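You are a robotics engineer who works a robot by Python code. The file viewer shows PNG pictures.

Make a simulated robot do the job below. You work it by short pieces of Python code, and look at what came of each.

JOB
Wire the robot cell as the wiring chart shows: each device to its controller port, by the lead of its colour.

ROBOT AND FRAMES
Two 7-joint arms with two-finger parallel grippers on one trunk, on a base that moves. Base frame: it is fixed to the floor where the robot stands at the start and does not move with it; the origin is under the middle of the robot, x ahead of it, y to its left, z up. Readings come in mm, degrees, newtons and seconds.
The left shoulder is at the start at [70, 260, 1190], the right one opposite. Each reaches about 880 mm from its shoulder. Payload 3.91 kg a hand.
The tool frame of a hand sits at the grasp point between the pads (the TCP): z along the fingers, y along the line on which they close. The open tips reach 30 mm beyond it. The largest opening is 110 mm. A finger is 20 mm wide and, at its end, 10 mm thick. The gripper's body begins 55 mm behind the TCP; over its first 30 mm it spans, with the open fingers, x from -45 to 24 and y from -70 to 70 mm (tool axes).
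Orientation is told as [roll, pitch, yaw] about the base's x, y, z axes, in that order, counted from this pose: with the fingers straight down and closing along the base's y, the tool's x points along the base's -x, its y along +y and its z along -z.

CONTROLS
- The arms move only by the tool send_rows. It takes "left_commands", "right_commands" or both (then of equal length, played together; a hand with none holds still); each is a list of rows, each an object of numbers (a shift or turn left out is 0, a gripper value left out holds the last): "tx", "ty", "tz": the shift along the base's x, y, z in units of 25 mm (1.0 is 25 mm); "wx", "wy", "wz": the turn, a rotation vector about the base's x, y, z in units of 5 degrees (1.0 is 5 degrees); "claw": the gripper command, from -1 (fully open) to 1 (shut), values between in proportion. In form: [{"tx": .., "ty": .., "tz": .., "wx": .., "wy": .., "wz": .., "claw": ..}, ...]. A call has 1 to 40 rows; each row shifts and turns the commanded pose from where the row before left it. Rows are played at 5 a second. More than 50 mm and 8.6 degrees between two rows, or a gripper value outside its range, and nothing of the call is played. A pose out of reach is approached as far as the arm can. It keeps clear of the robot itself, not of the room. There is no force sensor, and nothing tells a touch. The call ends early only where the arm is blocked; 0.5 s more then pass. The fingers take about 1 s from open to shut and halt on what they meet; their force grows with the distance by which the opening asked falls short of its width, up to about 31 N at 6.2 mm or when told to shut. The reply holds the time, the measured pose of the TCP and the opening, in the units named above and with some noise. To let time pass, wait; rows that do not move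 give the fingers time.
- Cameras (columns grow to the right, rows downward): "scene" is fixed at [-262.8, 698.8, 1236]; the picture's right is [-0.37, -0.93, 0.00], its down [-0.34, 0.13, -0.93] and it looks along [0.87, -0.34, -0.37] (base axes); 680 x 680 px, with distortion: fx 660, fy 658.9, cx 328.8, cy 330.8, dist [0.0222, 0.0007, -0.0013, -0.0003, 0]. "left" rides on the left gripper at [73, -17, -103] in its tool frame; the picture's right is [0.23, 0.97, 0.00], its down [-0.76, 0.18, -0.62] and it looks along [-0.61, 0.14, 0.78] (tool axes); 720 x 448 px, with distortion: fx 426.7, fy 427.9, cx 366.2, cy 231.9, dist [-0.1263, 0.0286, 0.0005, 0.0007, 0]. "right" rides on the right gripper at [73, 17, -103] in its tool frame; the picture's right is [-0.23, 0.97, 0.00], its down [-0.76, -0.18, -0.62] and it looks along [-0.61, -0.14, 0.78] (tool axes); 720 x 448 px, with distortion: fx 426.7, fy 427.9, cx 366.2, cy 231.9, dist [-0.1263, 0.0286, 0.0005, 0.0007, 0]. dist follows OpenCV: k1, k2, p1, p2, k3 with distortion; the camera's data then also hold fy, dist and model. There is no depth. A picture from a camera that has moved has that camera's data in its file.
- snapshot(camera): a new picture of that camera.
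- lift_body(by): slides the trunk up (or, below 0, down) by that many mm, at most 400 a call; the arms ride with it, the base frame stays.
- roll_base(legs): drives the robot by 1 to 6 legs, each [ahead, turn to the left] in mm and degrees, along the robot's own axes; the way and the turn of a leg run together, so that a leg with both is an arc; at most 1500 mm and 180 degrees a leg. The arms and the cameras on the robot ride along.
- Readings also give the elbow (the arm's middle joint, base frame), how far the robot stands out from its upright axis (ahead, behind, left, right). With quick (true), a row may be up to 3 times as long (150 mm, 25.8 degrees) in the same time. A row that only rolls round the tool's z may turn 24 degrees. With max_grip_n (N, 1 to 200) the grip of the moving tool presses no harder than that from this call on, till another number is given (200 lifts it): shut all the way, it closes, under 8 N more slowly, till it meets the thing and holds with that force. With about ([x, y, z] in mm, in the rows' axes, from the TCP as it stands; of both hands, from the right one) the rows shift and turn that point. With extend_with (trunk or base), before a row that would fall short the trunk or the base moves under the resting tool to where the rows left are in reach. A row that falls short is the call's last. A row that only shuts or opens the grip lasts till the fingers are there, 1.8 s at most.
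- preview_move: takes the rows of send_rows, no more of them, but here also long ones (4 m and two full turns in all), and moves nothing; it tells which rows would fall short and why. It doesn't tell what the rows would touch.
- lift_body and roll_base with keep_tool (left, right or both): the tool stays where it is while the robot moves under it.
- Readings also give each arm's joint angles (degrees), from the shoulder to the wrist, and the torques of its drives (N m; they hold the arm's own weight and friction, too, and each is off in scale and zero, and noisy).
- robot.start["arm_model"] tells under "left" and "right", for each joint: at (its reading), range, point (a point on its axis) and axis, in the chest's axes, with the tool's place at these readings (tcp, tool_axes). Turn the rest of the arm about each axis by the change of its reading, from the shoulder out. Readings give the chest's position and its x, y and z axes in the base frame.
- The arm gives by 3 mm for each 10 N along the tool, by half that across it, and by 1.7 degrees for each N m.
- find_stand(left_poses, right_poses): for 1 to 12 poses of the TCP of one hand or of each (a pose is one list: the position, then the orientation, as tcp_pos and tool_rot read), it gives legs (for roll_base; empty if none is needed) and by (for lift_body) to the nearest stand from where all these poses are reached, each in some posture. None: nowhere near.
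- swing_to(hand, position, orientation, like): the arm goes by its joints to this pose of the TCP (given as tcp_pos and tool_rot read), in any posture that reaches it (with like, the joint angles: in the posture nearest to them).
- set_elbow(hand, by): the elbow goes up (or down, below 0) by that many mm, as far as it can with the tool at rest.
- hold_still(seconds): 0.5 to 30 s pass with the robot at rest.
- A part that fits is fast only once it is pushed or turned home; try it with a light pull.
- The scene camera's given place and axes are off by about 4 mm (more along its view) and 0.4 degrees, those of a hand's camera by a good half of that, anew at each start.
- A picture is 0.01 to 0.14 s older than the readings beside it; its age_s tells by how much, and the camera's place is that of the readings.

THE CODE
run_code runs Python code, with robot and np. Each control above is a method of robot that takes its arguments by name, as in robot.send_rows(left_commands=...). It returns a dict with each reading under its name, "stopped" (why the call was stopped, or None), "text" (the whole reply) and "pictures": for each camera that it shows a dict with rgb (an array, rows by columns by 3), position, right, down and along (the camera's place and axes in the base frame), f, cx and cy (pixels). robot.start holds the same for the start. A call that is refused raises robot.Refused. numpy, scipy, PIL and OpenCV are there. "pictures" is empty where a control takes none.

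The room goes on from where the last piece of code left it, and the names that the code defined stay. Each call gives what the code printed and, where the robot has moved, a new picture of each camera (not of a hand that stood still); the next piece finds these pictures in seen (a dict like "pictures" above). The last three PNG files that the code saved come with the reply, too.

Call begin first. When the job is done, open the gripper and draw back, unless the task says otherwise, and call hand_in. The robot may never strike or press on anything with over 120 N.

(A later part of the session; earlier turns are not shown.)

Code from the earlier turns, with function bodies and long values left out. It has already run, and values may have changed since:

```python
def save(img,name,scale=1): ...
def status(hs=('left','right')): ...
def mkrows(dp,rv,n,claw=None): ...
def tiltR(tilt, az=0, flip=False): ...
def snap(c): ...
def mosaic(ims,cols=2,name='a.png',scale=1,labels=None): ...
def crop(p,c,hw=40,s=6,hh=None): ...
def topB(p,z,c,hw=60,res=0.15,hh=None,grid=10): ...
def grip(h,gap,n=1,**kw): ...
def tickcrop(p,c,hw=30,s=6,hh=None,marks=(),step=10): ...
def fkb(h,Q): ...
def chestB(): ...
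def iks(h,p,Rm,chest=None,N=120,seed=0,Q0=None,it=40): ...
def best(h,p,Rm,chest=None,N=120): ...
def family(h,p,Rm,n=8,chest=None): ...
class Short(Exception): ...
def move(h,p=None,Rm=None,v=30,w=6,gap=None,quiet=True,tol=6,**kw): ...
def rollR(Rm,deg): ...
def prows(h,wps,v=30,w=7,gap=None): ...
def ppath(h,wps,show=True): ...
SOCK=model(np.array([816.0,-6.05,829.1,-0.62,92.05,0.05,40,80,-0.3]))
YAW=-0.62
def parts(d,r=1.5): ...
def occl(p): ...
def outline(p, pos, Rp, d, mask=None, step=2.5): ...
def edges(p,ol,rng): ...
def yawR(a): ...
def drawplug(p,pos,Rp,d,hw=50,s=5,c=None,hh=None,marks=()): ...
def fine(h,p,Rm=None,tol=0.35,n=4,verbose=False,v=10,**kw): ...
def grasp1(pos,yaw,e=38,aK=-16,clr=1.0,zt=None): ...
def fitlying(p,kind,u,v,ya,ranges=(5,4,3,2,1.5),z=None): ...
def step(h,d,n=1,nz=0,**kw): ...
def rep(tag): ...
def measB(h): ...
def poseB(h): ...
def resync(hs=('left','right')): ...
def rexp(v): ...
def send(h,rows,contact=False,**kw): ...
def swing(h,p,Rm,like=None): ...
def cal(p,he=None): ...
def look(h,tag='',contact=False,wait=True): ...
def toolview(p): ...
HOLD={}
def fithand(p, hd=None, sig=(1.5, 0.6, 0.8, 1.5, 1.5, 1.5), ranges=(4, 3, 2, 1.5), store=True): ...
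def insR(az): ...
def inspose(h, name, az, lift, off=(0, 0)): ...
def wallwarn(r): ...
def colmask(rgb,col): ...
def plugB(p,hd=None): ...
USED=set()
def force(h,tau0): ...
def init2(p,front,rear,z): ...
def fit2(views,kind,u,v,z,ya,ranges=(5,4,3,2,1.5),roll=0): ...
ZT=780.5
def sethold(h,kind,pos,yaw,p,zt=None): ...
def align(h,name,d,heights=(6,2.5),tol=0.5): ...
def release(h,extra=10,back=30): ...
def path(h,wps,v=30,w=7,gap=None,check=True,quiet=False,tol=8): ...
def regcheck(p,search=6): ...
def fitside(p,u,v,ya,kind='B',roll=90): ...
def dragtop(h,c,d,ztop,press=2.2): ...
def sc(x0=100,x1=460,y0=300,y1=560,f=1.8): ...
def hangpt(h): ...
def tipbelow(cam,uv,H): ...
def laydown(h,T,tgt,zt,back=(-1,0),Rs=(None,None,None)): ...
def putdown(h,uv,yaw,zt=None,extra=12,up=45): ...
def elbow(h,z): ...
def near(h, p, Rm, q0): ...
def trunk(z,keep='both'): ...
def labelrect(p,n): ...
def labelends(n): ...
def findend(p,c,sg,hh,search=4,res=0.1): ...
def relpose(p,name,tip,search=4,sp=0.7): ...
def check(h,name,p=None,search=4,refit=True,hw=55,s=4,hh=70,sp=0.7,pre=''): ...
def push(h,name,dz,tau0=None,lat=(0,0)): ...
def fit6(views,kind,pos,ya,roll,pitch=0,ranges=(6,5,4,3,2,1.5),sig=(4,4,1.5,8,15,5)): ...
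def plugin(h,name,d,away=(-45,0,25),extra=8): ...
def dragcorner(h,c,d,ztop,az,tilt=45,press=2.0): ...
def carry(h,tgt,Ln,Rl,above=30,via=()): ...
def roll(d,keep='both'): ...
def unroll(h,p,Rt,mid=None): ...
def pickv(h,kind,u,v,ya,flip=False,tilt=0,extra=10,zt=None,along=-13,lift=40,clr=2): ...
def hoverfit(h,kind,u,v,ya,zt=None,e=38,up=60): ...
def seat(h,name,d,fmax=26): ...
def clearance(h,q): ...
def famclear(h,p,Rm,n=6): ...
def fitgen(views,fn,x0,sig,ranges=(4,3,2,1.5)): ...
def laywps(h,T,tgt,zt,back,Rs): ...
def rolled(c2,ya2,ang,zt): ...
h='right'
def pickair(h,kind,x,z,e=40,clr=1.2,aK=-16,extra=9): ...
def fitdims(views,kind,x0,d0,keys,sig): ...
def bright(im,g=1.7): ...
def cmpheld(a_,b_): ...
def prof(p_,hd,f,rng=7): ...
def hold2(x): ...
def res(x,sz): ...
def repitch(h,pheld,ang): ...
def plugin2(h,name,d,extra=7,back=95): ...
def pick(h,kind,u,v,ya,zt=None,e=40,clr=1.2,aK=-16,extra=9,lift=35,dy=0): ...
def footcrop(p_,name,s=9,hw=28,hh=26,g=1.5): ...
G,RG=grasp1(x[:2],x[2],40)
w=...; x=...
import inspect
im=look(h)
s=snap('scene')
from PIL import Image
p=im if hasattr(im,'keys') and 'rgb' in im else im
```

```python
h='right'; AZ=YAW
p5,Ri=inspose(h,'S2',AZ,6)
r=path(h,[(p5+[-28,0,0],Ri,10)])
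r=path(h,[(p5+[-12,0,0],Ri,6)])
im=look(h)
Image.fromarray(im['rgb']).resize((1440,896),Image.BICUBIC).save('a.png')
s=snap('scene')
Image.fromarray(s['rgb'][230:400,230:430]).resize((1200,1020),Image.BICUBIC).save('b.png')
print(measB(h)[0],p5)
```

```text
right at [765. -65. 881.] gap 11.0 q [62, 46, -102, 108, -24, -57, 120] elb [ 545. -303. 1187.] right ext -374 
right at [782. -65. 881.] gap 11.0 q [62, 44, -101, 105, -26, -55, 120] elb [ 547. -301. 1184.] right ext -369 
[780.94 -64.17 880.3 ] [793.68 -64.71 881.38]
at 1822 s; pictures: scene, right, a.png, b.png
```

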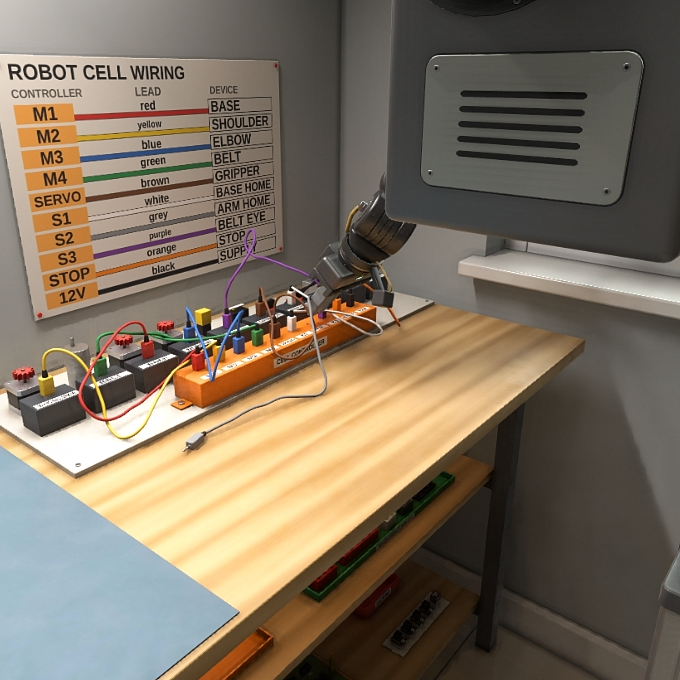

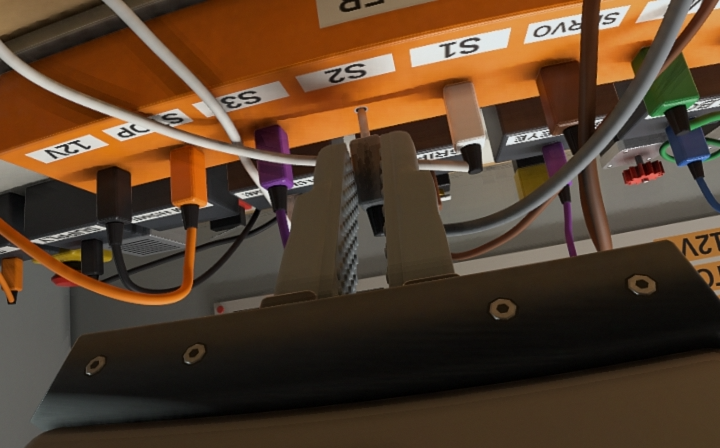

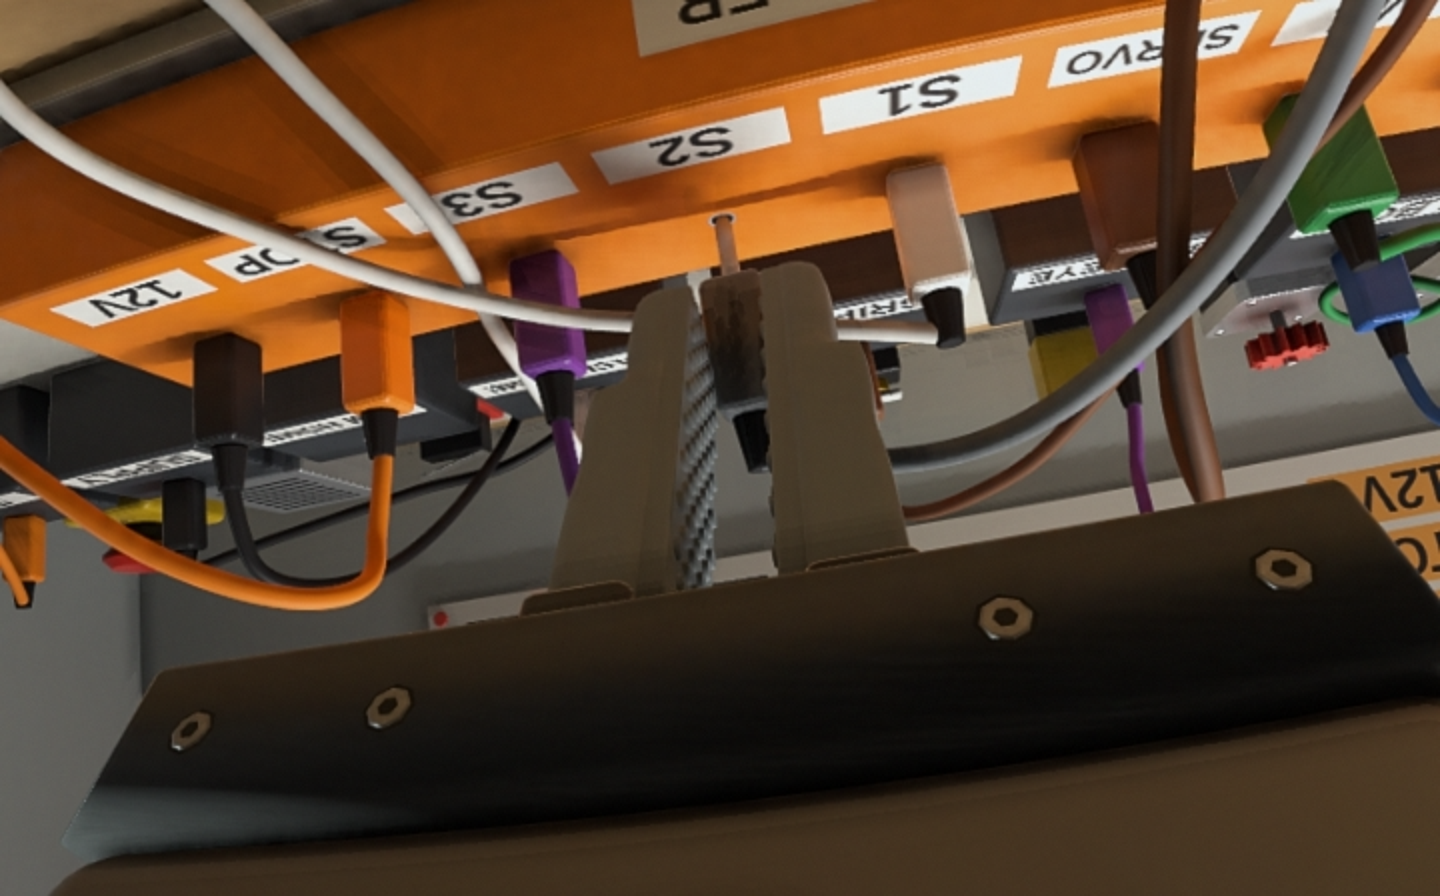

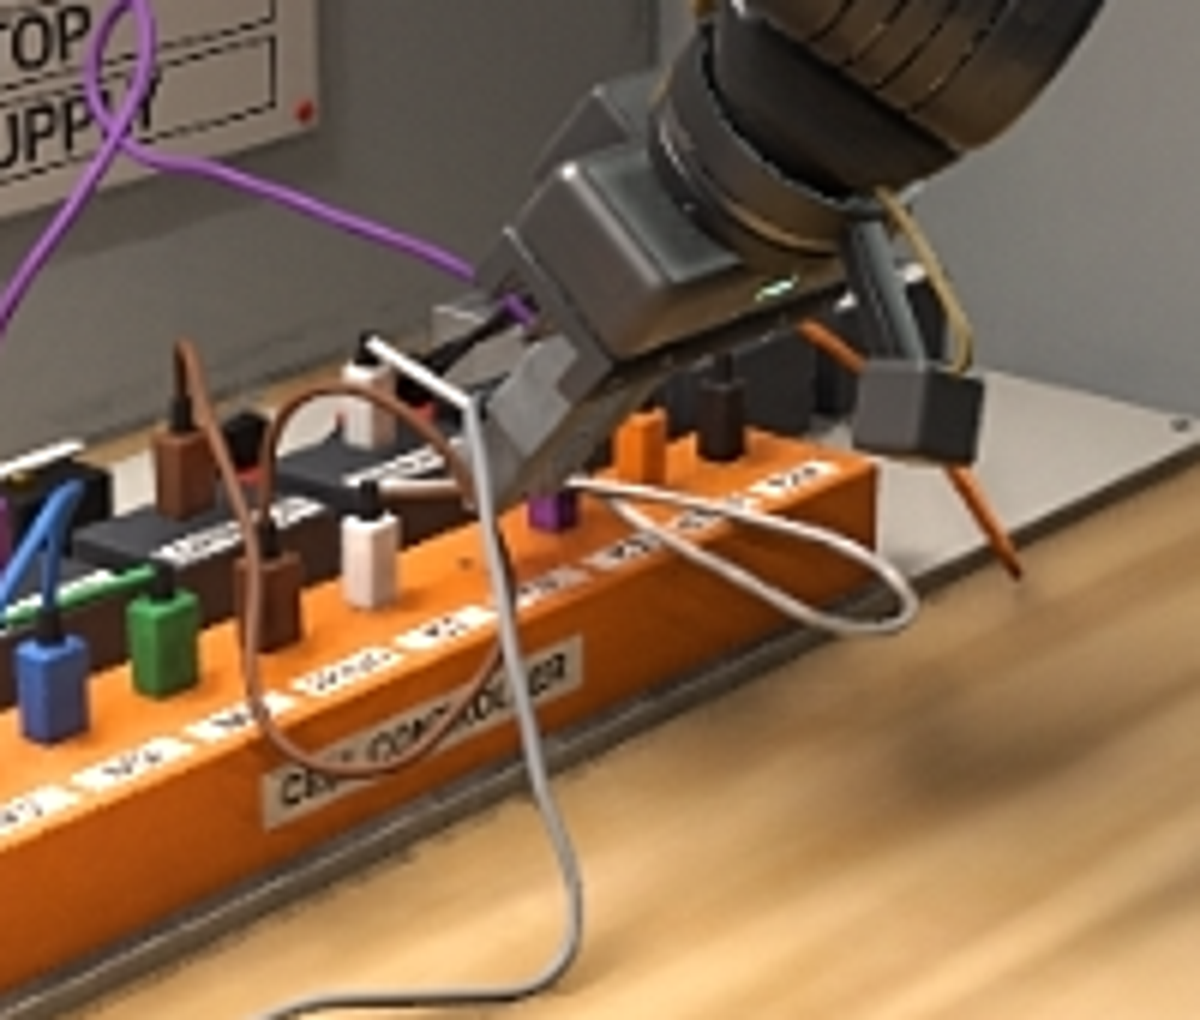

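```python
r=path(h,[(p5+[0,0,1],Ri,5)])
d,ok,im,p=check(h,'S2')
print(d,ok)
save(im,'a.png')
```

```text
right at [794. -64. 882.] gap 11.0 q [64, 44, -102, 103, -26, -53, 121] elb [ 556. -296. 1189.] right ext -364 
S2 id501 TIP [0.2  1.62 6.76] corr [0.2 0.1 0.1] socks 1* labs 6 rms 0.6 slip [-0.  0.]
[0.2  1.62 6.76] True
at 1824 s; pictures: scene, right, a.png
```

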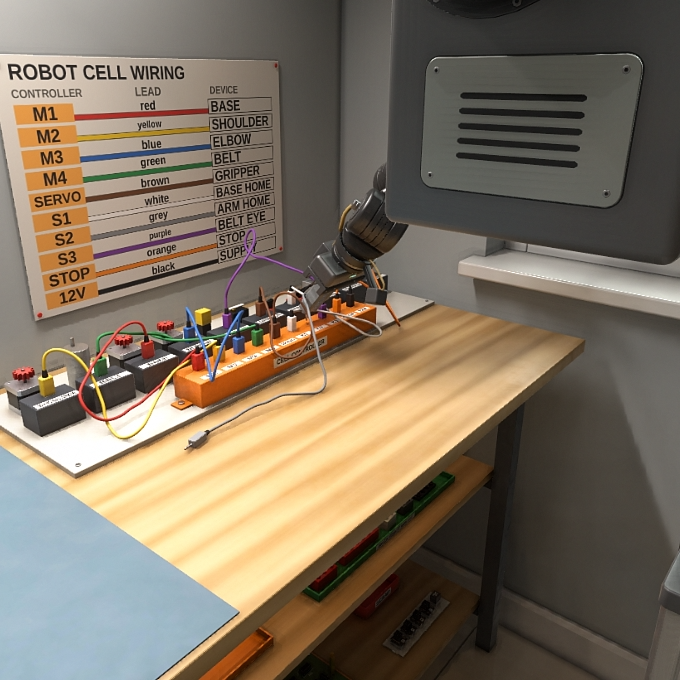

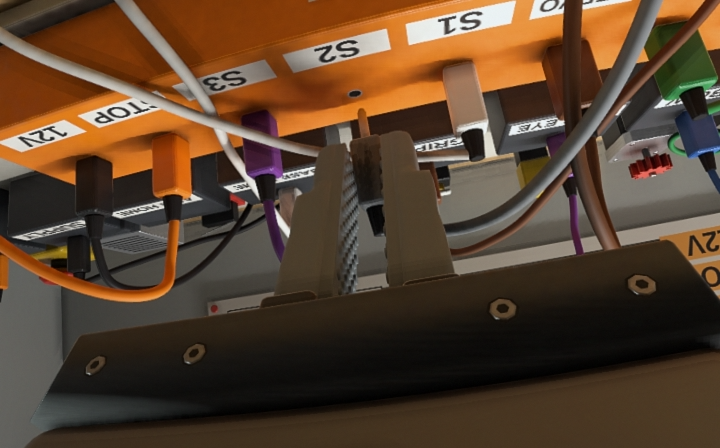

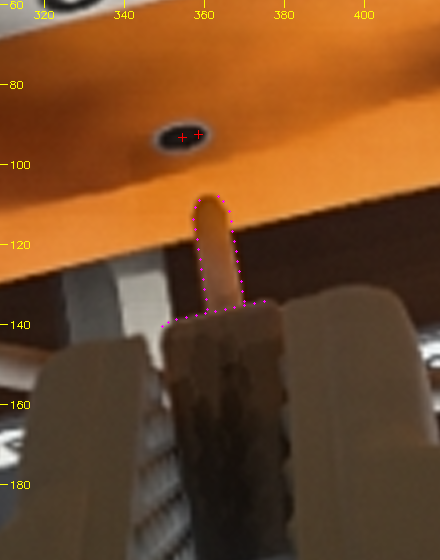

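```python
res=plugin2(h,'S2',d)
print(res if not isinstance(res,tuple) else [x for x in res if not hasattr(x,'size')])
```

```text
S2 id502 TIP [-0.61 -0.22  6.6 ] corr [ 0.1  0.3 -0.1] socks 1* labs 6 rms 0.6 slip [-0.1  0. ]
S2 id503 TIP [ 0.74 -0.29  2.63] corr [ 0.2 -0.6 -0. ] socks 0 labs 7 rms 0.6 slip [-0.  0.]
S2 id504 TIP [-0.73 -0.06  2.51] corr [0.1 0.6 0.2] socks 0 labs 8 rms 0.6 slip [-0.  0.]
S2 id505 TIP [ 0.82 -0.16  2.36] corr [ 0.1 -0.2 -0.1] socks 0 labs 7 rms 0.6 slip [-0.  0.]
S2 id506 TIP [-0.75  0.13  2.34] corr [0.1 0.4 0.1] socks 0 labs 8 rms 0.6 slip [-0.1  0. ]
  lag [-0.8  0.9 -0.4] F [1. 0. 1.] S2 id507 TIP [-0.77  0.23 -2.48] corr [0.1 0.1 1. ] socks 0 labs 9 rms 0.6 slip [-0.1  0. ]
  lag [-0.7  1.7  0.7] F [-3. -1.  5.] S2 id508 TIP [-0.78  0.24 -6.65] corr [ 0.1 -0.6  0.3] socks 0 labs 9 rms 0.6 slip [-0. -0.]
  lag [-0.9  1.9  2.3] F [ 1. -0.  5.] S2 id509 TIP [-0.74  0.24 -7.79] corr [ 0.1 -0.8  0.5] socks 0 labs 9 rms 0.5 slip [-0.1 -0. ]
  lag [-1.7  0.9  4.1] F [-1. -2. 10.] S2 id510 TIP [-0.76  0.25 -8.88] corr [0.5 0.1 0.4] socks 0 labs 9 rms 0.5 slip [-0. -0.]
  lag [-0.6  1.2  4.3] F [-2. -1.  8.] S2 id511 TIP [ -0.7    0.21 -12.14] corr [-0.2 -0.2  0.1] socks 0 labs 9 rms 0.6 slip [-0.1 -0.1]
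  lag [-1.4  0.5  5.3] F [-1. -2. 11.] S2 id512 TIP [ -0.71   0.22 -13.61] corr [0.4 0.6 0.6] socks 0 labs 9 rms 0.6 slip [-0.1 -0.1]
  lag [-1.   1.3  7.1] F [-0. -2. 13.] S2 id513 TIP [ -0.67   0.21 -13.6 ] corr [-0.1 -0.2  0.3] socks 0 labs 9 rms 0.6 slip [-0.1 -0.1]
  lag [ 0.   0.9 -1.5] F [ 1.  0. -6.] S2 id514 TIP [ -1.09   0.33 -13.38] corr [-0.8  0.1 -0. ] socks 0 labs 9 rms 0.7 slip [-0.2 -0. ]
SEATED S2 home -13.6 on pull -13.38
{'position': array([579.08, 274.96, 929.1 ]), 'right': array([-0.32,  0.94,  0.15]), 'down': array([ 0.25, -0.07,  0.97]), 'along': array([ 0.92,  0.34, -0.21]), 'f': 426.7, 'cx': 366.2, 'cy': 231.9, 'fy': 427.9, 'dist': array([-0.13,  0.03,  0.  ,  0.  ,  0.  ]), 'model': 'radial', 'age_s': 0.038, 'rgb': array([[[159, 127,  82],
        [158, 126,  82],
        [158, 127,  83],
        ...,
        [255, 226, 190],
        [240, 201, 156],
        [235, 187, 134]],

       [[156, 125,  81],
        [155, 124,  80],
        [157, 126,  82],
        ...,
        [219, 171, 117],
        [221, 169, 108],
        [224, 167, 102]],

       [[157, 125,  81],
        [158, 126,  82],
        [157, 126,  82],
        ...,
        [225, 164,  95],
        [228, 166,  94],
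        [230, 167,  93]],

       ...,

       [[101, 101,  95],
        [101, 101,  95],
        [102, 101,  96],
        ...,
        [ 74,  57,  38],
        [ 75,  58,  39],
        [ 75,  58,  38]],

       [[ 99,  99,  94],
        [101, 100,  95],
        [101, 100,  95],
        ...,
        [ 76,  59,  40],
        [ 74,  57,  38],
        [ 75,  58,  39]],

       [[101, 100,  95],
        [102, 101,  96],
        [100,  98,  94],
        ...,
        [ 75,  57,  39],
        [ 74,  57,  39],
        [ 75,  58,  39]]], shape=(448, 720, 3), dtype=uint8), 'hand': 'right', 'tcp': array([696.1, 319.6, 895.7]), 'Rt': array([[-0.67, -0.48,  0.56],
       [-0.37,  0.88,  0.31],
       [-0.64,  0.  , -0.77]]), 'q': [63.1, 46.3, -100.6, 109.6, -29.3, -57.2, 122.9], 'tag': '', 'gap': 19.3, 'est': (array([764.27, -65.12, 895.27]), array([[-0.77,  0.01,  0.64],
       [ 0.01,  1.  , -0.01],
       [-0.64,  0.  , -0.77]])), 'id': 515, 'tB': array([764.12, -63.86, 896.1 ]), 'RtB': array([[-0.77,  0.01,  0.64],
       [ 0.01,  1.  , -0.01],
       [-0.64,  0.  , -0.77]])}
at 1845 s; pictures: scene, right, a.png
```

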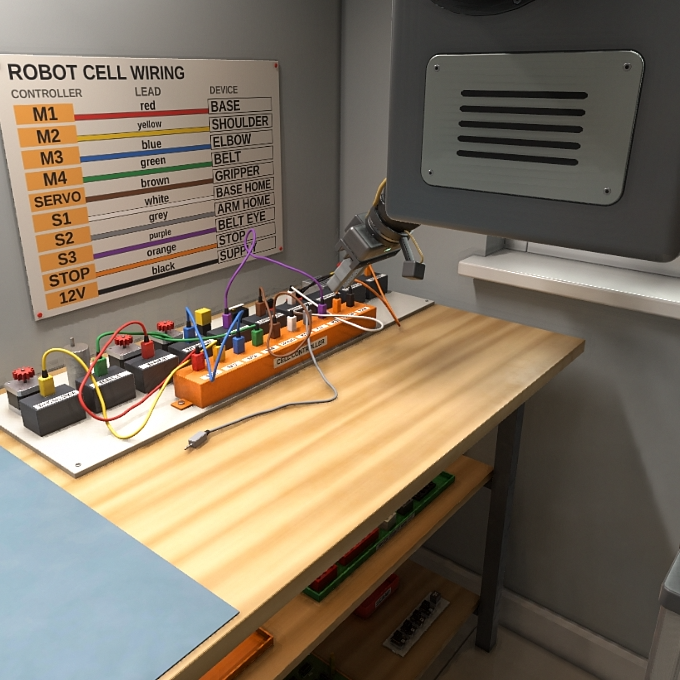

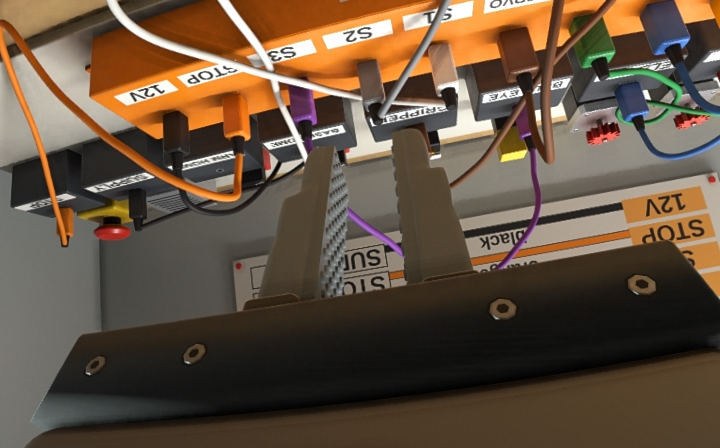

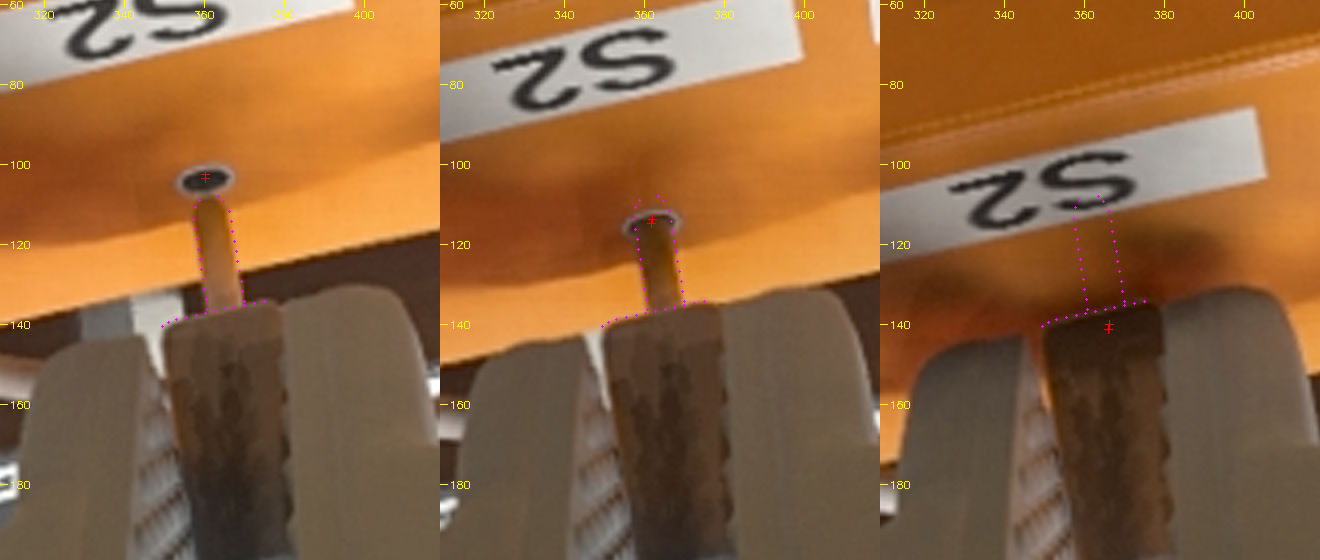

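```python
print(USED)
p0,Rn=poseB(h)
print(p0)
W=[(p0+[10,0,50],Rn),((750,-25,1010),rollR(tiltR(45,20,True),-90)),((720,60,990),tiltR(35,55)),((690,230,900),tiltR(30,100))]
ppath(h,W)
```

```text
{'S3', 'BASE HOME', 'M2', 'GRIPPER', 'SHOULDER', 'STOP', 'DSTOP', 'ELBOW', 'BELT', 'BELT EYE', 'S2', 'M3', 'BASE', 'M1', 'SUPPLY', 'S1', 'SERVO', '12V', 'M4'}
[731.97 -65.02 933.78]
33 every row is in reach
at 1845 s; pictures: scene
```

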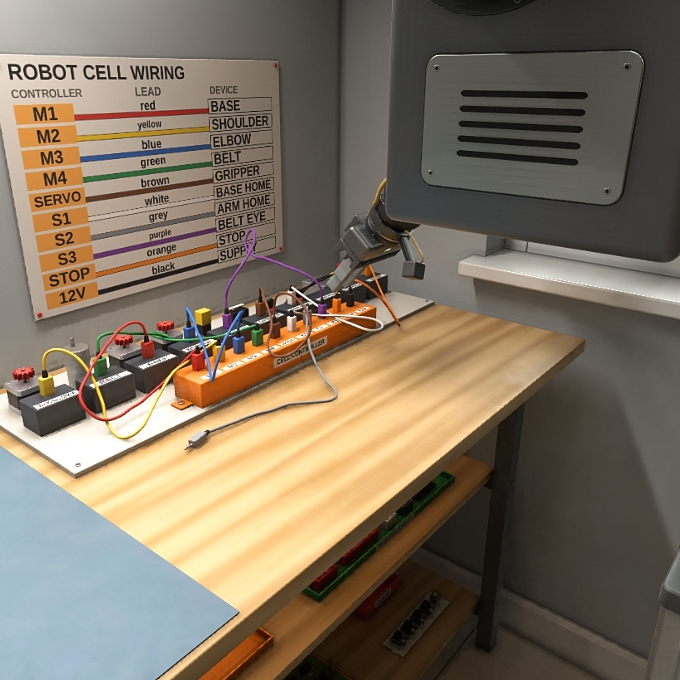

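```python
W[-1]=((680,230,930),tiltR(30,100))
r=path(h,W)
im=look(h)
t=topB(im,ZT+6,(700,250),hw=110,res=0.25)
save(t,'a.png')
```

```text
right at [680. 230. 930.] gap 19.3 q [81, 13, -112, 96, -39, -1, -111] elb [ 665. -108. 1254.] right ext -174
at 1855 s; pictures: scene, right, a.png
```

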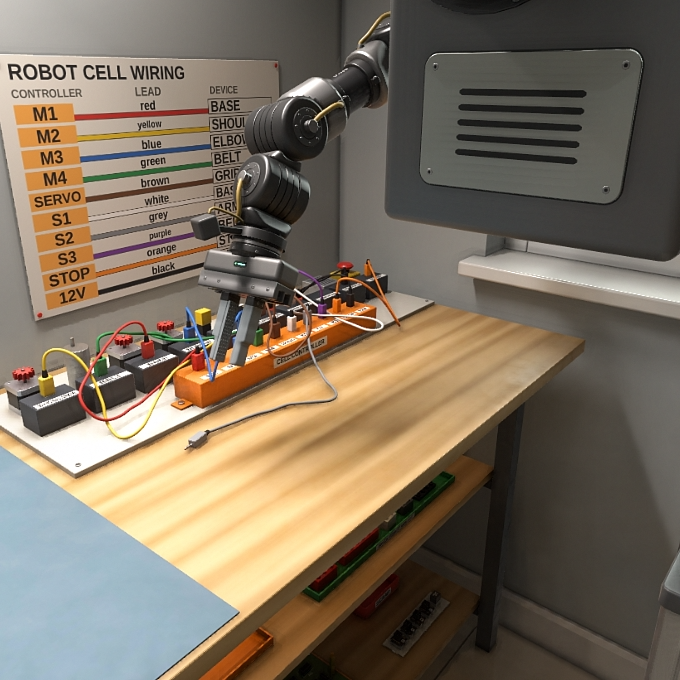

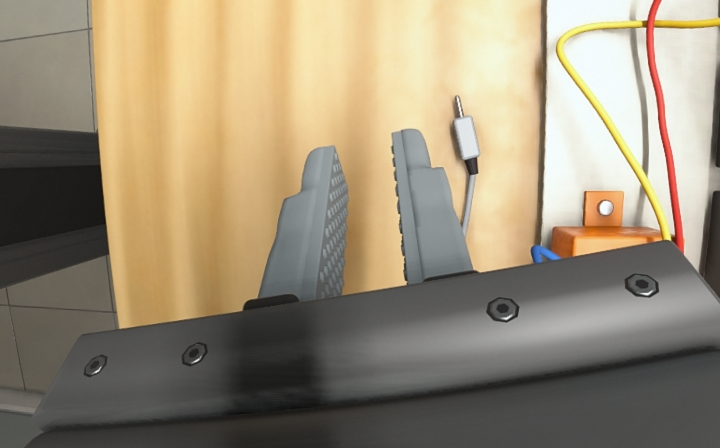

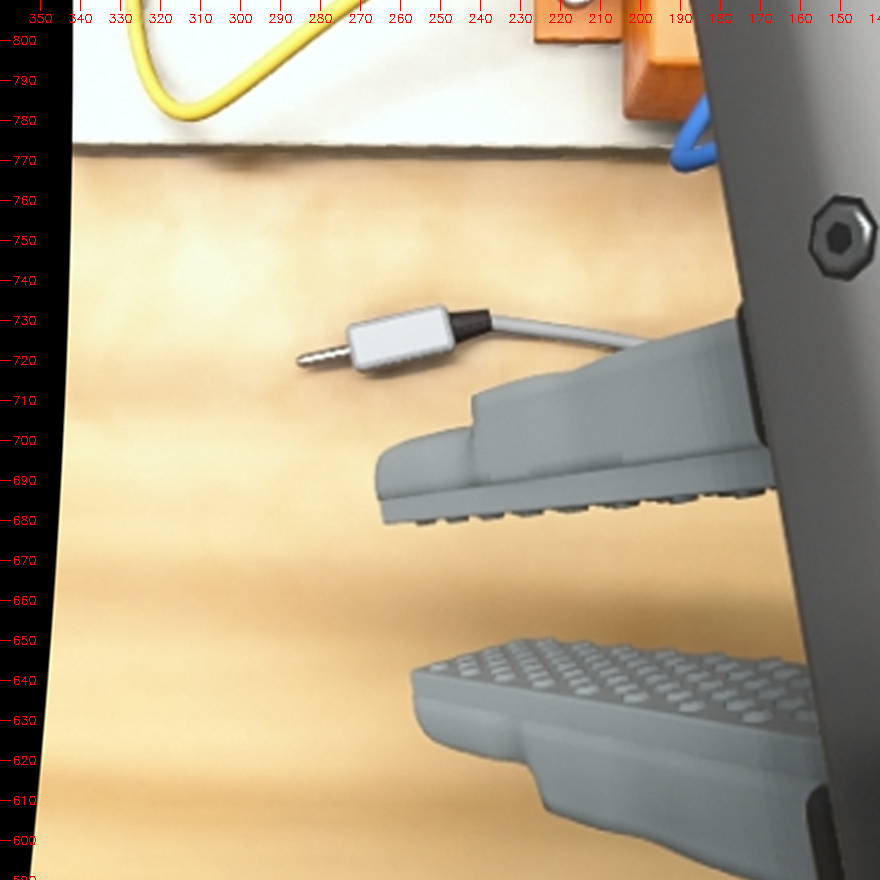

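```python
f=fitlying(im,'J',722.5,272,101)
print(f if not isinstance(f,tuple) else [x for x in f if not hasattr(x,'size') or isinstance(x,np.ndarray) and x.size<20])
import dis
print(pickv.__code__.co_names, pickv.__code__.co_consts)
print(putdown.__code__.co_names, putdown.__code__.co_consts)
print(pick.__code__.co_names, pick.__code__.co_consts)
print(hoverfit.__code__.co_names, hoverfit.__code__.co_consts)
```

```text
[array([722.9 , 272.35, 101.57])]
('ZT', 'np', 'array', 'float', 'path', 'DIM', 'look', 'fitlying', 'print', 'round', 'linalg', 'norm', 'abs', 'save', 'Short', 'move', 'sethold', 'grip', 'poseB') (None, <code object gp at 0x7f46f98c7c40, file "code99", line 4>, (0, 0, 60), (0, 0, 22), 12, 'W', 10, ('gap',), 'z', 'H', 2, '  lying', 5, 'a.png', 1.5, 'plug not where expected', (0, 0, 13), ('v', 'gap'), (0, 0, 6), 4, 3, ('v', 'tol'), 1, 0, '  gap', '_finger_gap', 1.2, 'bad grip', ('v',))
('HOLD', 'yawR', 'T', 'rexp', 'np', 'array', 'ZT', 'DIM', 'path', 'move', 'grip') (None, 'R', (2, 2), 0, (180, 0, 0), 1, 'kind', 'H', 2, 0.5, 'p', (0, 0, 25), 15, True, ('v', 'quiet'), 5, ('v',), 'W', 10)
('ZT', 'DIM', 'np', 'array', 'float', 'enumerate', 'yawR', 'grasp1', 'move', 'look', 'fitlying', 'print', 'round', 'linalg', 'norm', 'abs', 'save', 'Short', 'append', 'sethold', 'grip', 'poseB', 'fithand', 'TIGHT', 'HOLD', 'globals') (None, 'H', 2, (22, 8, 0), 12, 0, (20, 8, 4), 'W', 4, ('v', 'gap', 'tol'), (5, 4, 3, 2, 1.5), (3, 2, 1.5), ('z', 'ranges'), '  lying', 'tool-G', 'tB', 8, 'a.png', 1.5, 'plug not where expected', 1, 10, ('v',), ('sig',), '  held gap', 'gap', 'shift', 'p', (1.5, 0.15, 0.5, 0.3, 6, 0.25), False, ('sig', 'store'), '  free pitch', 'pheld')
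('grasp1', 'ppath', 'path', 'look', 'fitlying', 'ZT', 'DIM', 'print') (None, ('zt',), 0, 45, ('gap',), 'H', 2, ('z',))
at 1855 s; pictures: none, as the robot has not moved
```

```python
path(h,[((715,255,900),tiltR(0,101.5))])
pickv(h,'J',722.9,272.3,101.5,flip=False,extra=10,lift=25)
putdown(h,(640,235),100,up=60)
im=look(h)
save(topB(im,ZT+6,(650,220),hw=90,res=0.25),'b.png')
```

```text
right at [715. 255. 900.] gap 19.3 q [85, -13, -121, 71, -60, 5, -105] elb [ 655.   56. 1280.] right ext -119 
right at [725. 259. 834.] gap 31.9 q [76, -17, -125, 57, -57, 5, -113] elb [ 638.   75. 1222.] right ext -122 
  lying [723.91 272.98 101.13] 0.72
  gap 11.0
at 1870 s; pictures: scene, right, b.png
```

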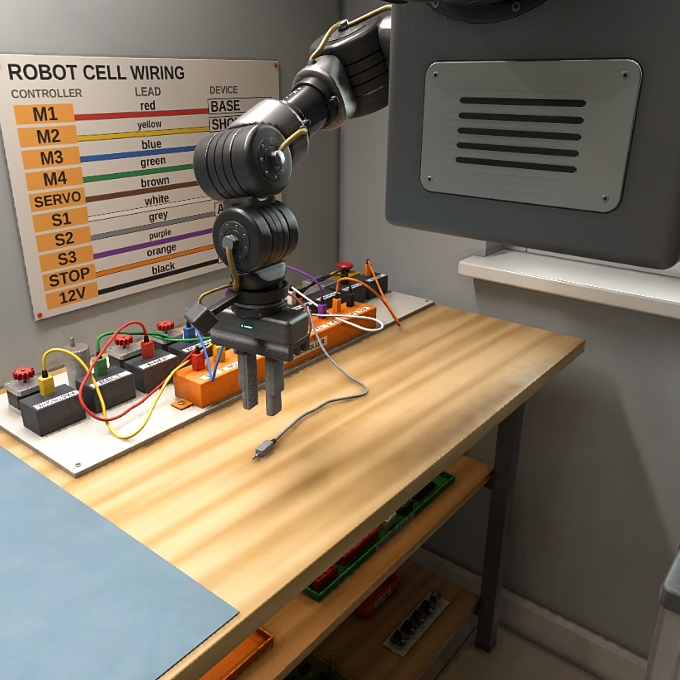

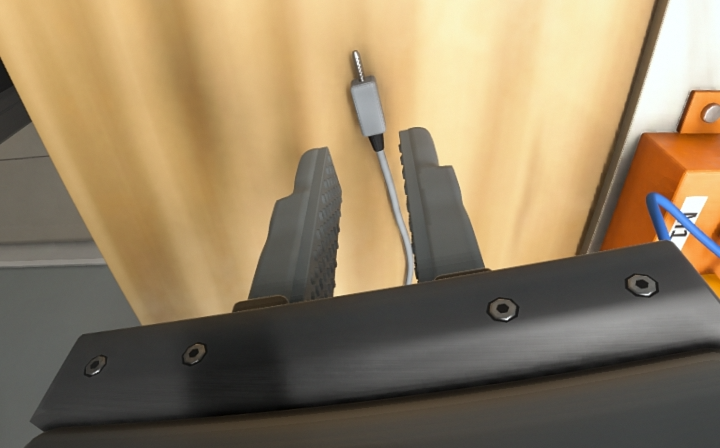

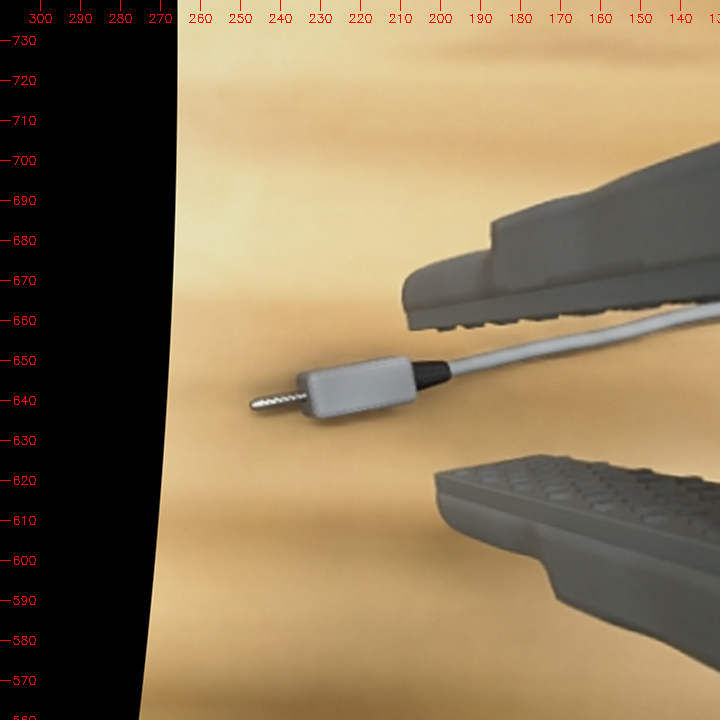

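```python
f=fitlying(im,'J',641,234,99); print(f[0])
u_,v_,y_=f[0]
g=hoverfit(h,'J',u_,v_,y_,e=40,up=60)
print(g if not isinstance(g,tuple) else [x for x in g if isinstance(x,(float,int)) or isinstance(x,np.ndarray) and x.size<20])
```

```text
[641.52 234.09  98.71]
10 every row is in reach
right at [647. 201. 868.] gap 45.2 q [62, 26, -105, 95, -24, 5, -132] elb [ 601. -199. 1151.] right ext -265 
[641.15 233.4  100.31] 0.7925102192892315
[array([641.15, 233.4 , 100.31])]
at 1873 s; pictures: scene, right
```

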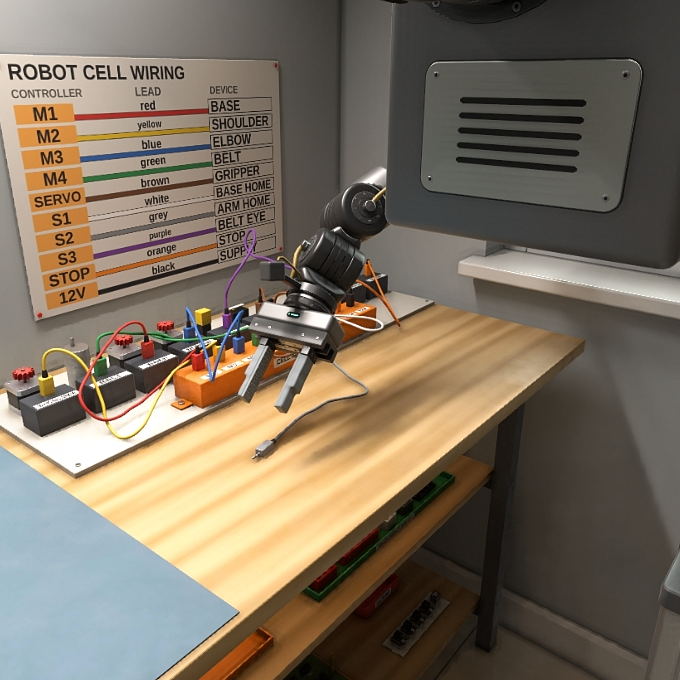

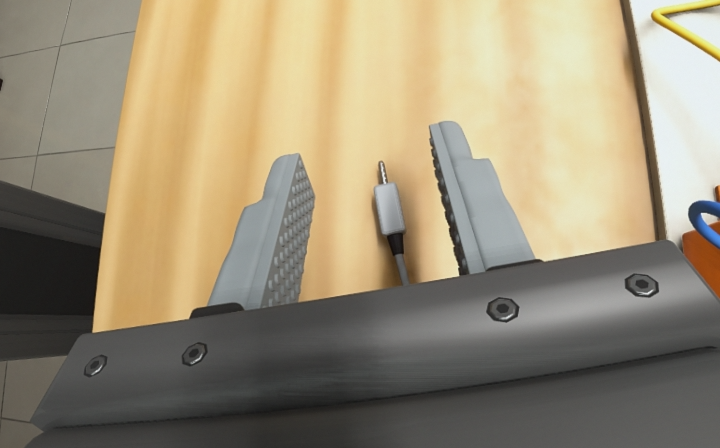

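```python
u_,v_,y_=g[0] if isinstance(g,tuple) else g
res=pick(h,'J',u_,v_,y_)
print(HOLD[h])
```

```text
lying [641.63 233.96 100.31] 0.52 tool-G [ 1.15  0.08 21.57]
  lying [641.57 233.44 100.36] 0.51 tool-G [ 0.56 -0.01  7.36]
  lying [641.63 233.45 100.49] 0.48 tool-G [ 0.62 -0.17 -0.37]
  held gap 11.3 shift [-0.01 -0.09 -0.03 -0.01  0.    0.09] 0.41 [ 4.28  0.07 39.18]
  free pitch 0.2 0.42
{'kind': 'J', 'p': array([ 4.28,  0.07, 39.18]), 'R': array([[ 0.64, -0.  ,  0.77],
       [-0.  , -1.  , -0.  ],
       [ 0.77, -0.  , -0.64]])}
at 1880 s; pictures: scene, right
```

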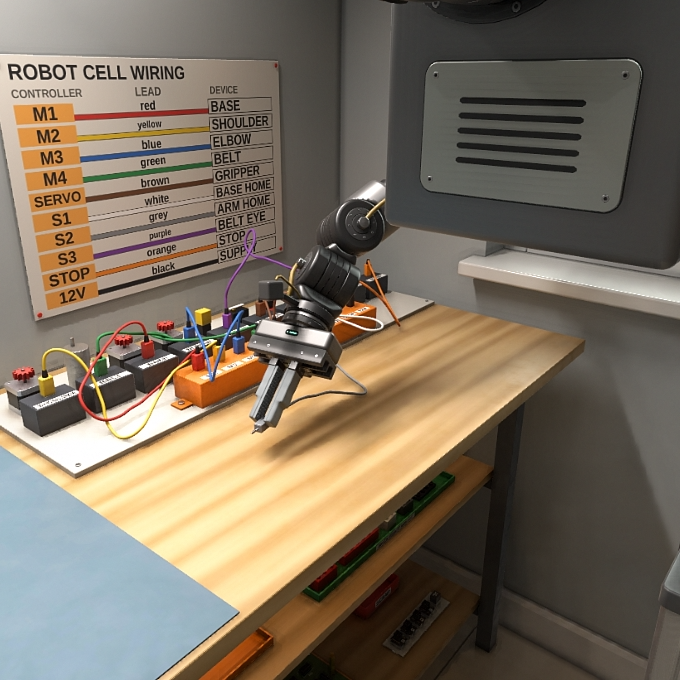

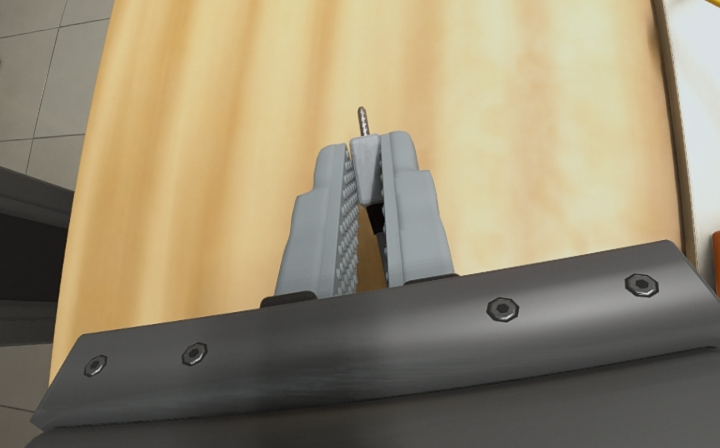

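```python
print({k:np.round(v,0).tolist() for k,v in SOCK.items()})
p0,Rn=poseB(h)
AZ=10
pi,Ri=inspose(h,'ARM HOME',AZ,100)
R1=tiltR(45,28)
W=[(p0+[10,-30,90],Rn),((710,90,1030),tiltR(45,75)),((750,0,1070),R1),((760,-60,1070),rollR(R1,90)),((790,-140,1050),Ri),(pi+[-40,0,25],Ri)]
ppath(h,W)
print(pi)
for az in (-10,0,10,20,30):
    pp,RR=inspose(h,'ARM HOME',az,-13)
    print(az,pp,famclear(h,pp,RR))
```

```text
{'M1': [818.0, 175.0, 829.0], 'M2': [818.0, 135.0, 829.0], 'M3': [817.0, 95.0, 829.0], 'M4': [817.0, 55.0, 829.0], 'SERVO': [817.0, 15.0, 829.0], 'S1': [816.0, -25.0, 829.0], 'S2': [816.0, -65.0, 829.0], 'S3': [815.0, -105.0, 829.0], 'STOP': [815.0, -145.0, 829.0], '12V': [814.0, -185.0, 829.0], 'SHOULDER': [912.0, 354.0, 829.0], 'BELT': [911.0, 274.0, 829.0], 'BASE': [911.0, 194.0, 829.0], 'ELBOW': [910.0, 114.0, 829.0], 'BELT EYE': [909.0, 34.0, 829.0], 'GRIPPER': [908.0, -46.0, 829.0], 'BASE HOME': [907.0, -126.0, 829.0], 'ARM HOME': [906.0, -206.0, 829.0], 'SUPPLY': [905.0, -286.0, 829.0], 'DSTOP': [904.0, -366.0, 829.0]}
38 every row is in reach
[ 884.72 -209.69  975.63]
   [23, 3, 19, 77, -4, -60, -6] 25 elb [471. -82. 986.] {'sill': 150, 'wall': 193, 'wallLow': 226, 'window': 289, 'back': 164}
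   [31, -11, 38, 77, 15, -59, -45] 12 elb [ 512.   -3. 1013.] {'sill': 150, 'wall': 193, 'wallLow': 226, 'window': 289, 'back': 164}
   [29, 34, -27, 75, -29, -48, 65] 54 elb [ 473. -253. 1054.] {'sill': 126, 'wall': 179, 'wallLow': 188, 'window': 203, 'back': 164}
   [38, 41, -49, 75, -29, -42, 83] 54 elb [ 494. -286. 1099.] {'sill': 147, 'wall': 167, 'wallLow': 195, 'window': 170, 'back': 164}
   [69, 44, -108, 76, -21, -31, 120] 38 elb [ 563. -297. 1209.] {'sill': 150, 'wall': 126, 'wallLow': 226, 'window': 159, 'back': 164}
   [86, 33, -147, 77, -10, -26, 145] 0 elb [ 617. -250. 1272.] {'sill': 150, 'wall': 146, 'wallLow': 226, 'window': 207, 'back': 164}
-10 [ 884.68 -202.11  862.63] None
   [24, 6, 23, 74, -25, -60, 0] 29 elb [ 474. -108.  991.] {'sill': 140, 'wall': 185, 'wallLow': 214, 'window': 266, 'back': 168}
   [23, 22, 1, 73, -35, -50, 33] 44 elb [ 463. -195. 1012.] {'sill': 125, 'wall': 164, 'wallLow': 195, 'window': 234, 'back': 168}
   [30, 36, -27, 73, -35, -39, 60] 49 elb [ 473. -266. 1063.] {'sill': 127, 'wall': 154, 'wallLow': 184, 'window': 191, 'back': 168}
   [38, 43, -48, 74, -31, -33, 75] 52 elb [ 490. -295. 1104.] {'sill': 142, 'wall': 154, 'wallLow': 193, 'window': 161, 'back': 168}
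   [70, 46, -112, 75, -15, -22, 111] 35 elb [ 557. -307. 1216.] {'sill': 142, 'wall': 122, 'wallLow': 214, 'window': 150, 'back': 168}
   [86, 1, 147, 74, 29, -30, -172] 0 elb [ 672.  -81. 1270.] {'sill': 142, 'wall': 185, 'wallLow': 214, 'window': 274, 'back': 168}
0 [ 884.37 -205.9   862.63] None
   [28, 6, 34, 70, -37, -61, -8] 28 elb [ 492. -108. 1002.] {'sill': 115, 'wall': 168, 'wallLow': 189, 'window': 238, 'back': 164}
   [33, -5, 48, 72, -17, -69, -42] 17 elb [ 520.  -43. 1015.] {'sill': 138, 'wall': 168, 'wallLow': 206, 'window': 250, 'back': 164}
   [46, -13, 65, 72, 22, -68, -93] 10 elb [ 574.    2. 1069.] {'sill': 138, 'wall': 168, 'wallLow': 206, 'window': 250, 'back': 164}
   [38, 44, -46, 70, -35, -24, 66] 49 elb [ 490. -299. 1109.] {'sill': 135, 'wall': 134, 'wallLow': 193, 'window': 157, 'back': 164}
   [64, 49, -100, 72, -17, -14, 95] 47 elb [ 537. -318. 1198.] {'sill': 138, 'wall': 127, 'wallLow': 206, 'window': 139, 'back': 164}
   [84, 39, -147, 73, 4, -11, 122] 0 elb [ 595. -279. 1265.] {'sill': 138, 'wall': 126, 'wallLow': 206, 'window': 178, 'back': 164}
10 [ 884.72 -209.69  862.63] None
   [32, 7, 41, 62, -47, -64, -15] 29 elb [ 513. -120. 1017.] {'sill': 92, 'wall': 139, 'wallLow': 163, 'window': 209, 'back': 158}
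   [43, -8, 62, 69, 7, -75, -84] 14 elb [ 565.  -27. 1055.] {'sill': 121, 'wall': 149, 'wallLow': 190, 'window': 228, 'back': 158}
   [55, -9, 77, 64, 42, -67, -128] 14 elb [ 613.  -29. 1113.] {'sill': 121, 'wall': 149, 'wallLow': 190, 'window': 228, 'back': 158}
   [60, 49, -92, 68, -20, -4, 82] 54 elb [ 529. -319. 1187.] {'sill': 121, 'wall': 119, 'wallLow': 190, 'window': 137, 'back': 158}
   [81, 6, 137, 61, 50, -28, 172] 0 elb [ 661. -120. 1239.] {'sill': 121, 'wall': 137, 'wallLow': 190, 'window': 213, 'back': 158}
   [83, 40, -147, 68, 8, -1, 113] 0 elb [ 590. -285. 1259.] {'sill': 121, 'wall': 123, 'wallLow': 190, 'window': 172, 'back': 158}
20 [ 885.72 -213.35  862.63] None
   [37, 8, 49, 54, -51, -68, -28] 31 elb [ 534. -131. 1037.] {'sill': 76, 'wall': 120, 'wallLow': 145, 'window': 190, 'back': 144}
   [37, 34, -16, 52, -56, -20, 27] 28 elb [ 509. -260. 1087.] {'sill': 100, 'wall': 82, 'wallLow': 153, 'window': 154, 'back': 144}
   [58, -3, 78, 53, 52, -67, -144] 20 elb [ 623.  -70. 1129.] {'sill': 100, 'wall': 127, 'wallLow': 175, 'window': 209, 'back': 144}
   [69, 3, 106, 49, 61, -46, -172] 0 elb [ 645. -107. 1183.] {'sill': 100, 'wall': 127, 'wallLow': 175, 'window': 209, 'back': 144}
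   [76, 9, 129, 50, 59, -28, 170] 1 elb [ 650. -141. 1216.] {'sill': 100, 'wall': 111, 'wallLow': 175, 'window': 191, 'back': 144}
   [81, 40, -147, 62, 12, 10, 106] 0 elb [ 588. -285. 1250.] {'sill': 100, 'wall': 110, 'wallLow': 175, 'window': 172, 'back': 144}
30 [ 887.35 -216.79  862.63] None
at 1880 s; pictures: scene
```

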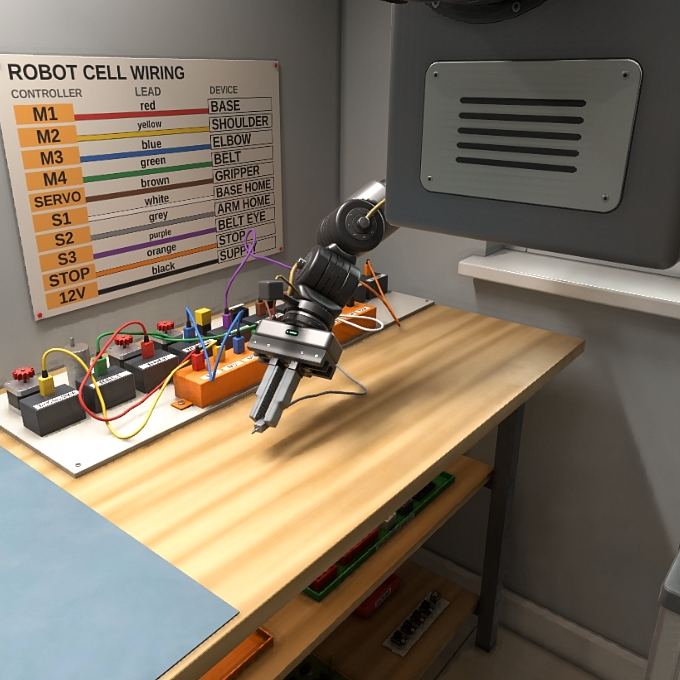

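```python
r=path(h,W[:3],v=24)
s=snap('scene')
Image.fromarray(s['rgb'][150:430,180:460]).resize((1120,1120),Image.BICUBIC).save('b.png')
```

```text
right at [ 750.   -0. 1070.] gap 11.3 q [86, 51, -98, 129, -46, -41, -57] elb [ 554. -329. 1299.] right ext -394
at 1884 s; pictures: scene, right, b.png
```

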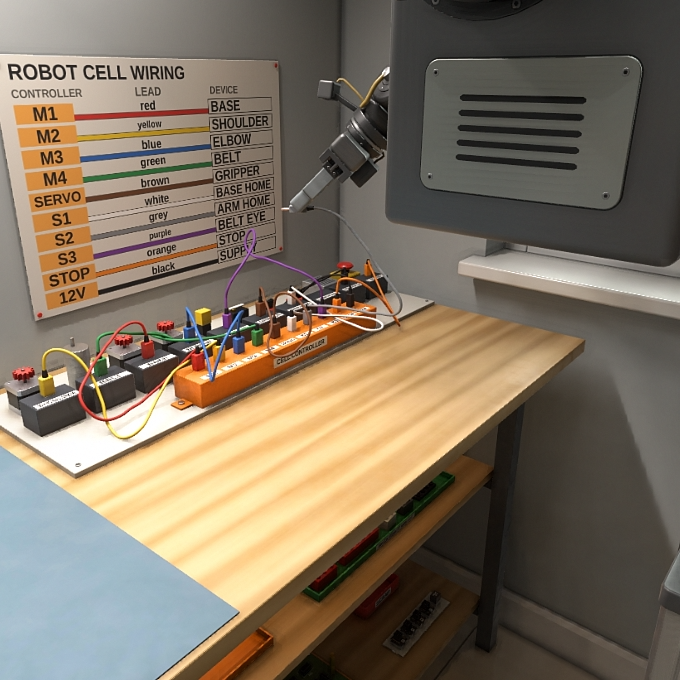

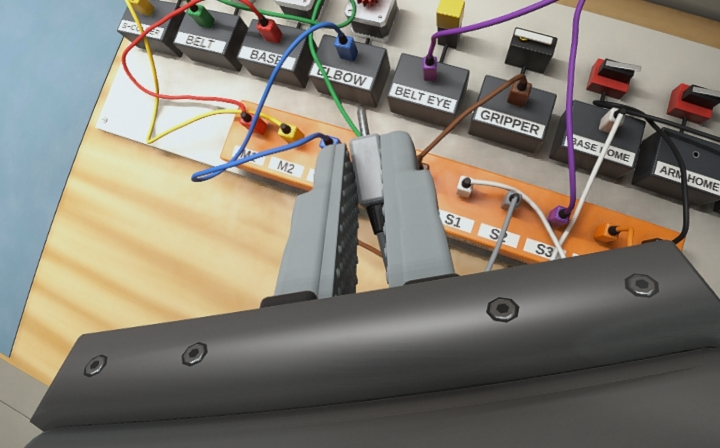

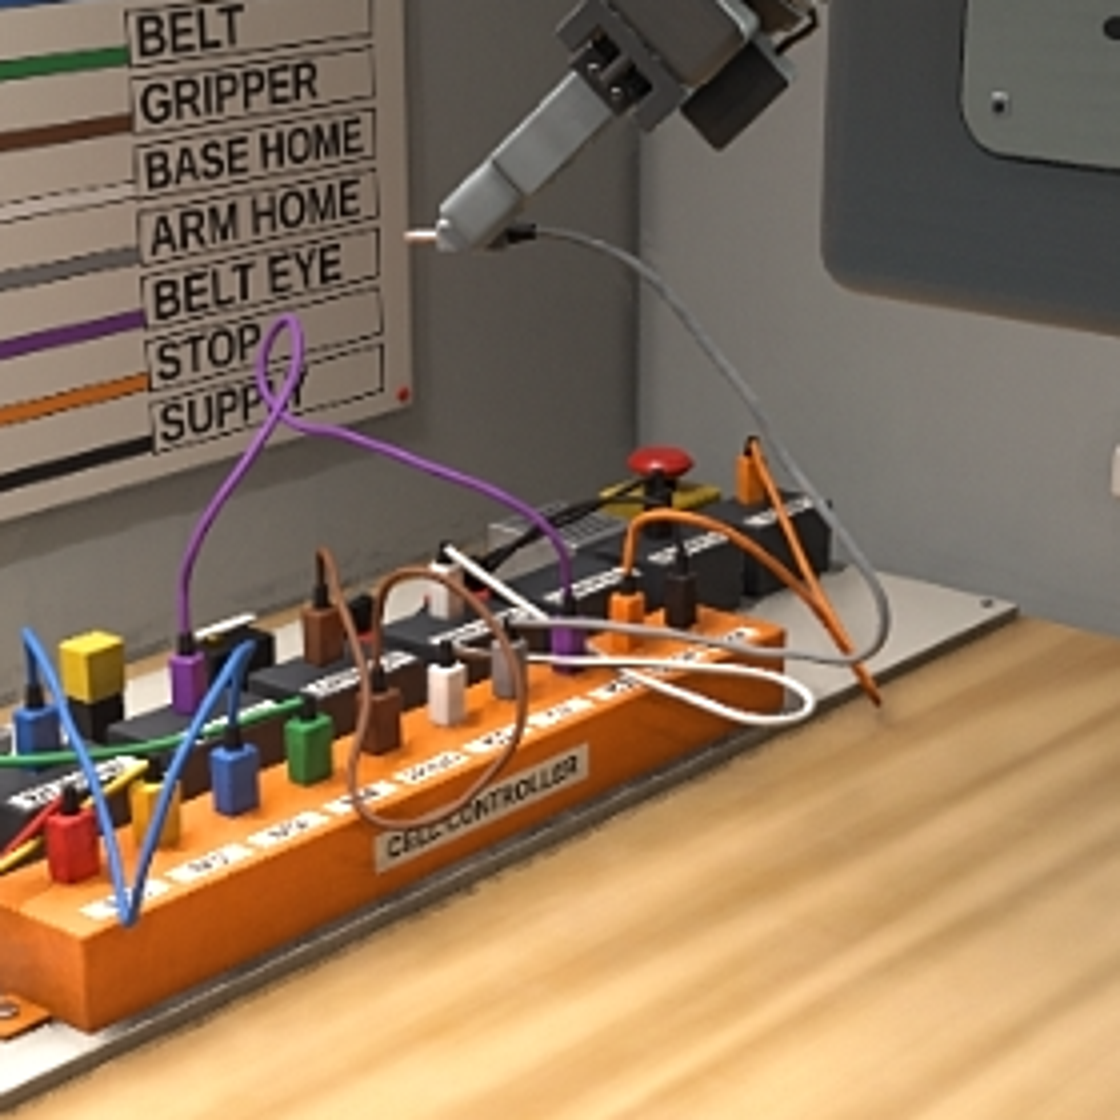

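```python
imA=look(h)
r=path(h,W[3:],v=24)
imB=look(h)
Image.fromarray(bright(imB['rgb']) if isinstance(bright(imB['rgb']),np.ndarray) else np.array(bright(imB['rgb']))).resize((1440,896),Image.BICUBIC).save('a.png')
s=snap('scene')
Image.fromarray(s['rgb'][150:430,180:460]).resize((1120,1120),Image.BICUBIC).save('b.png')
```

```text
right at [ 845. -209. 1001.] gap 11.3 q [75, 62, -92, 98, -36, -22, 103] elb [ 487. -377. 1269.] right ext -440
at 1893 s; pictures: scene, right, a.png, b.png
```

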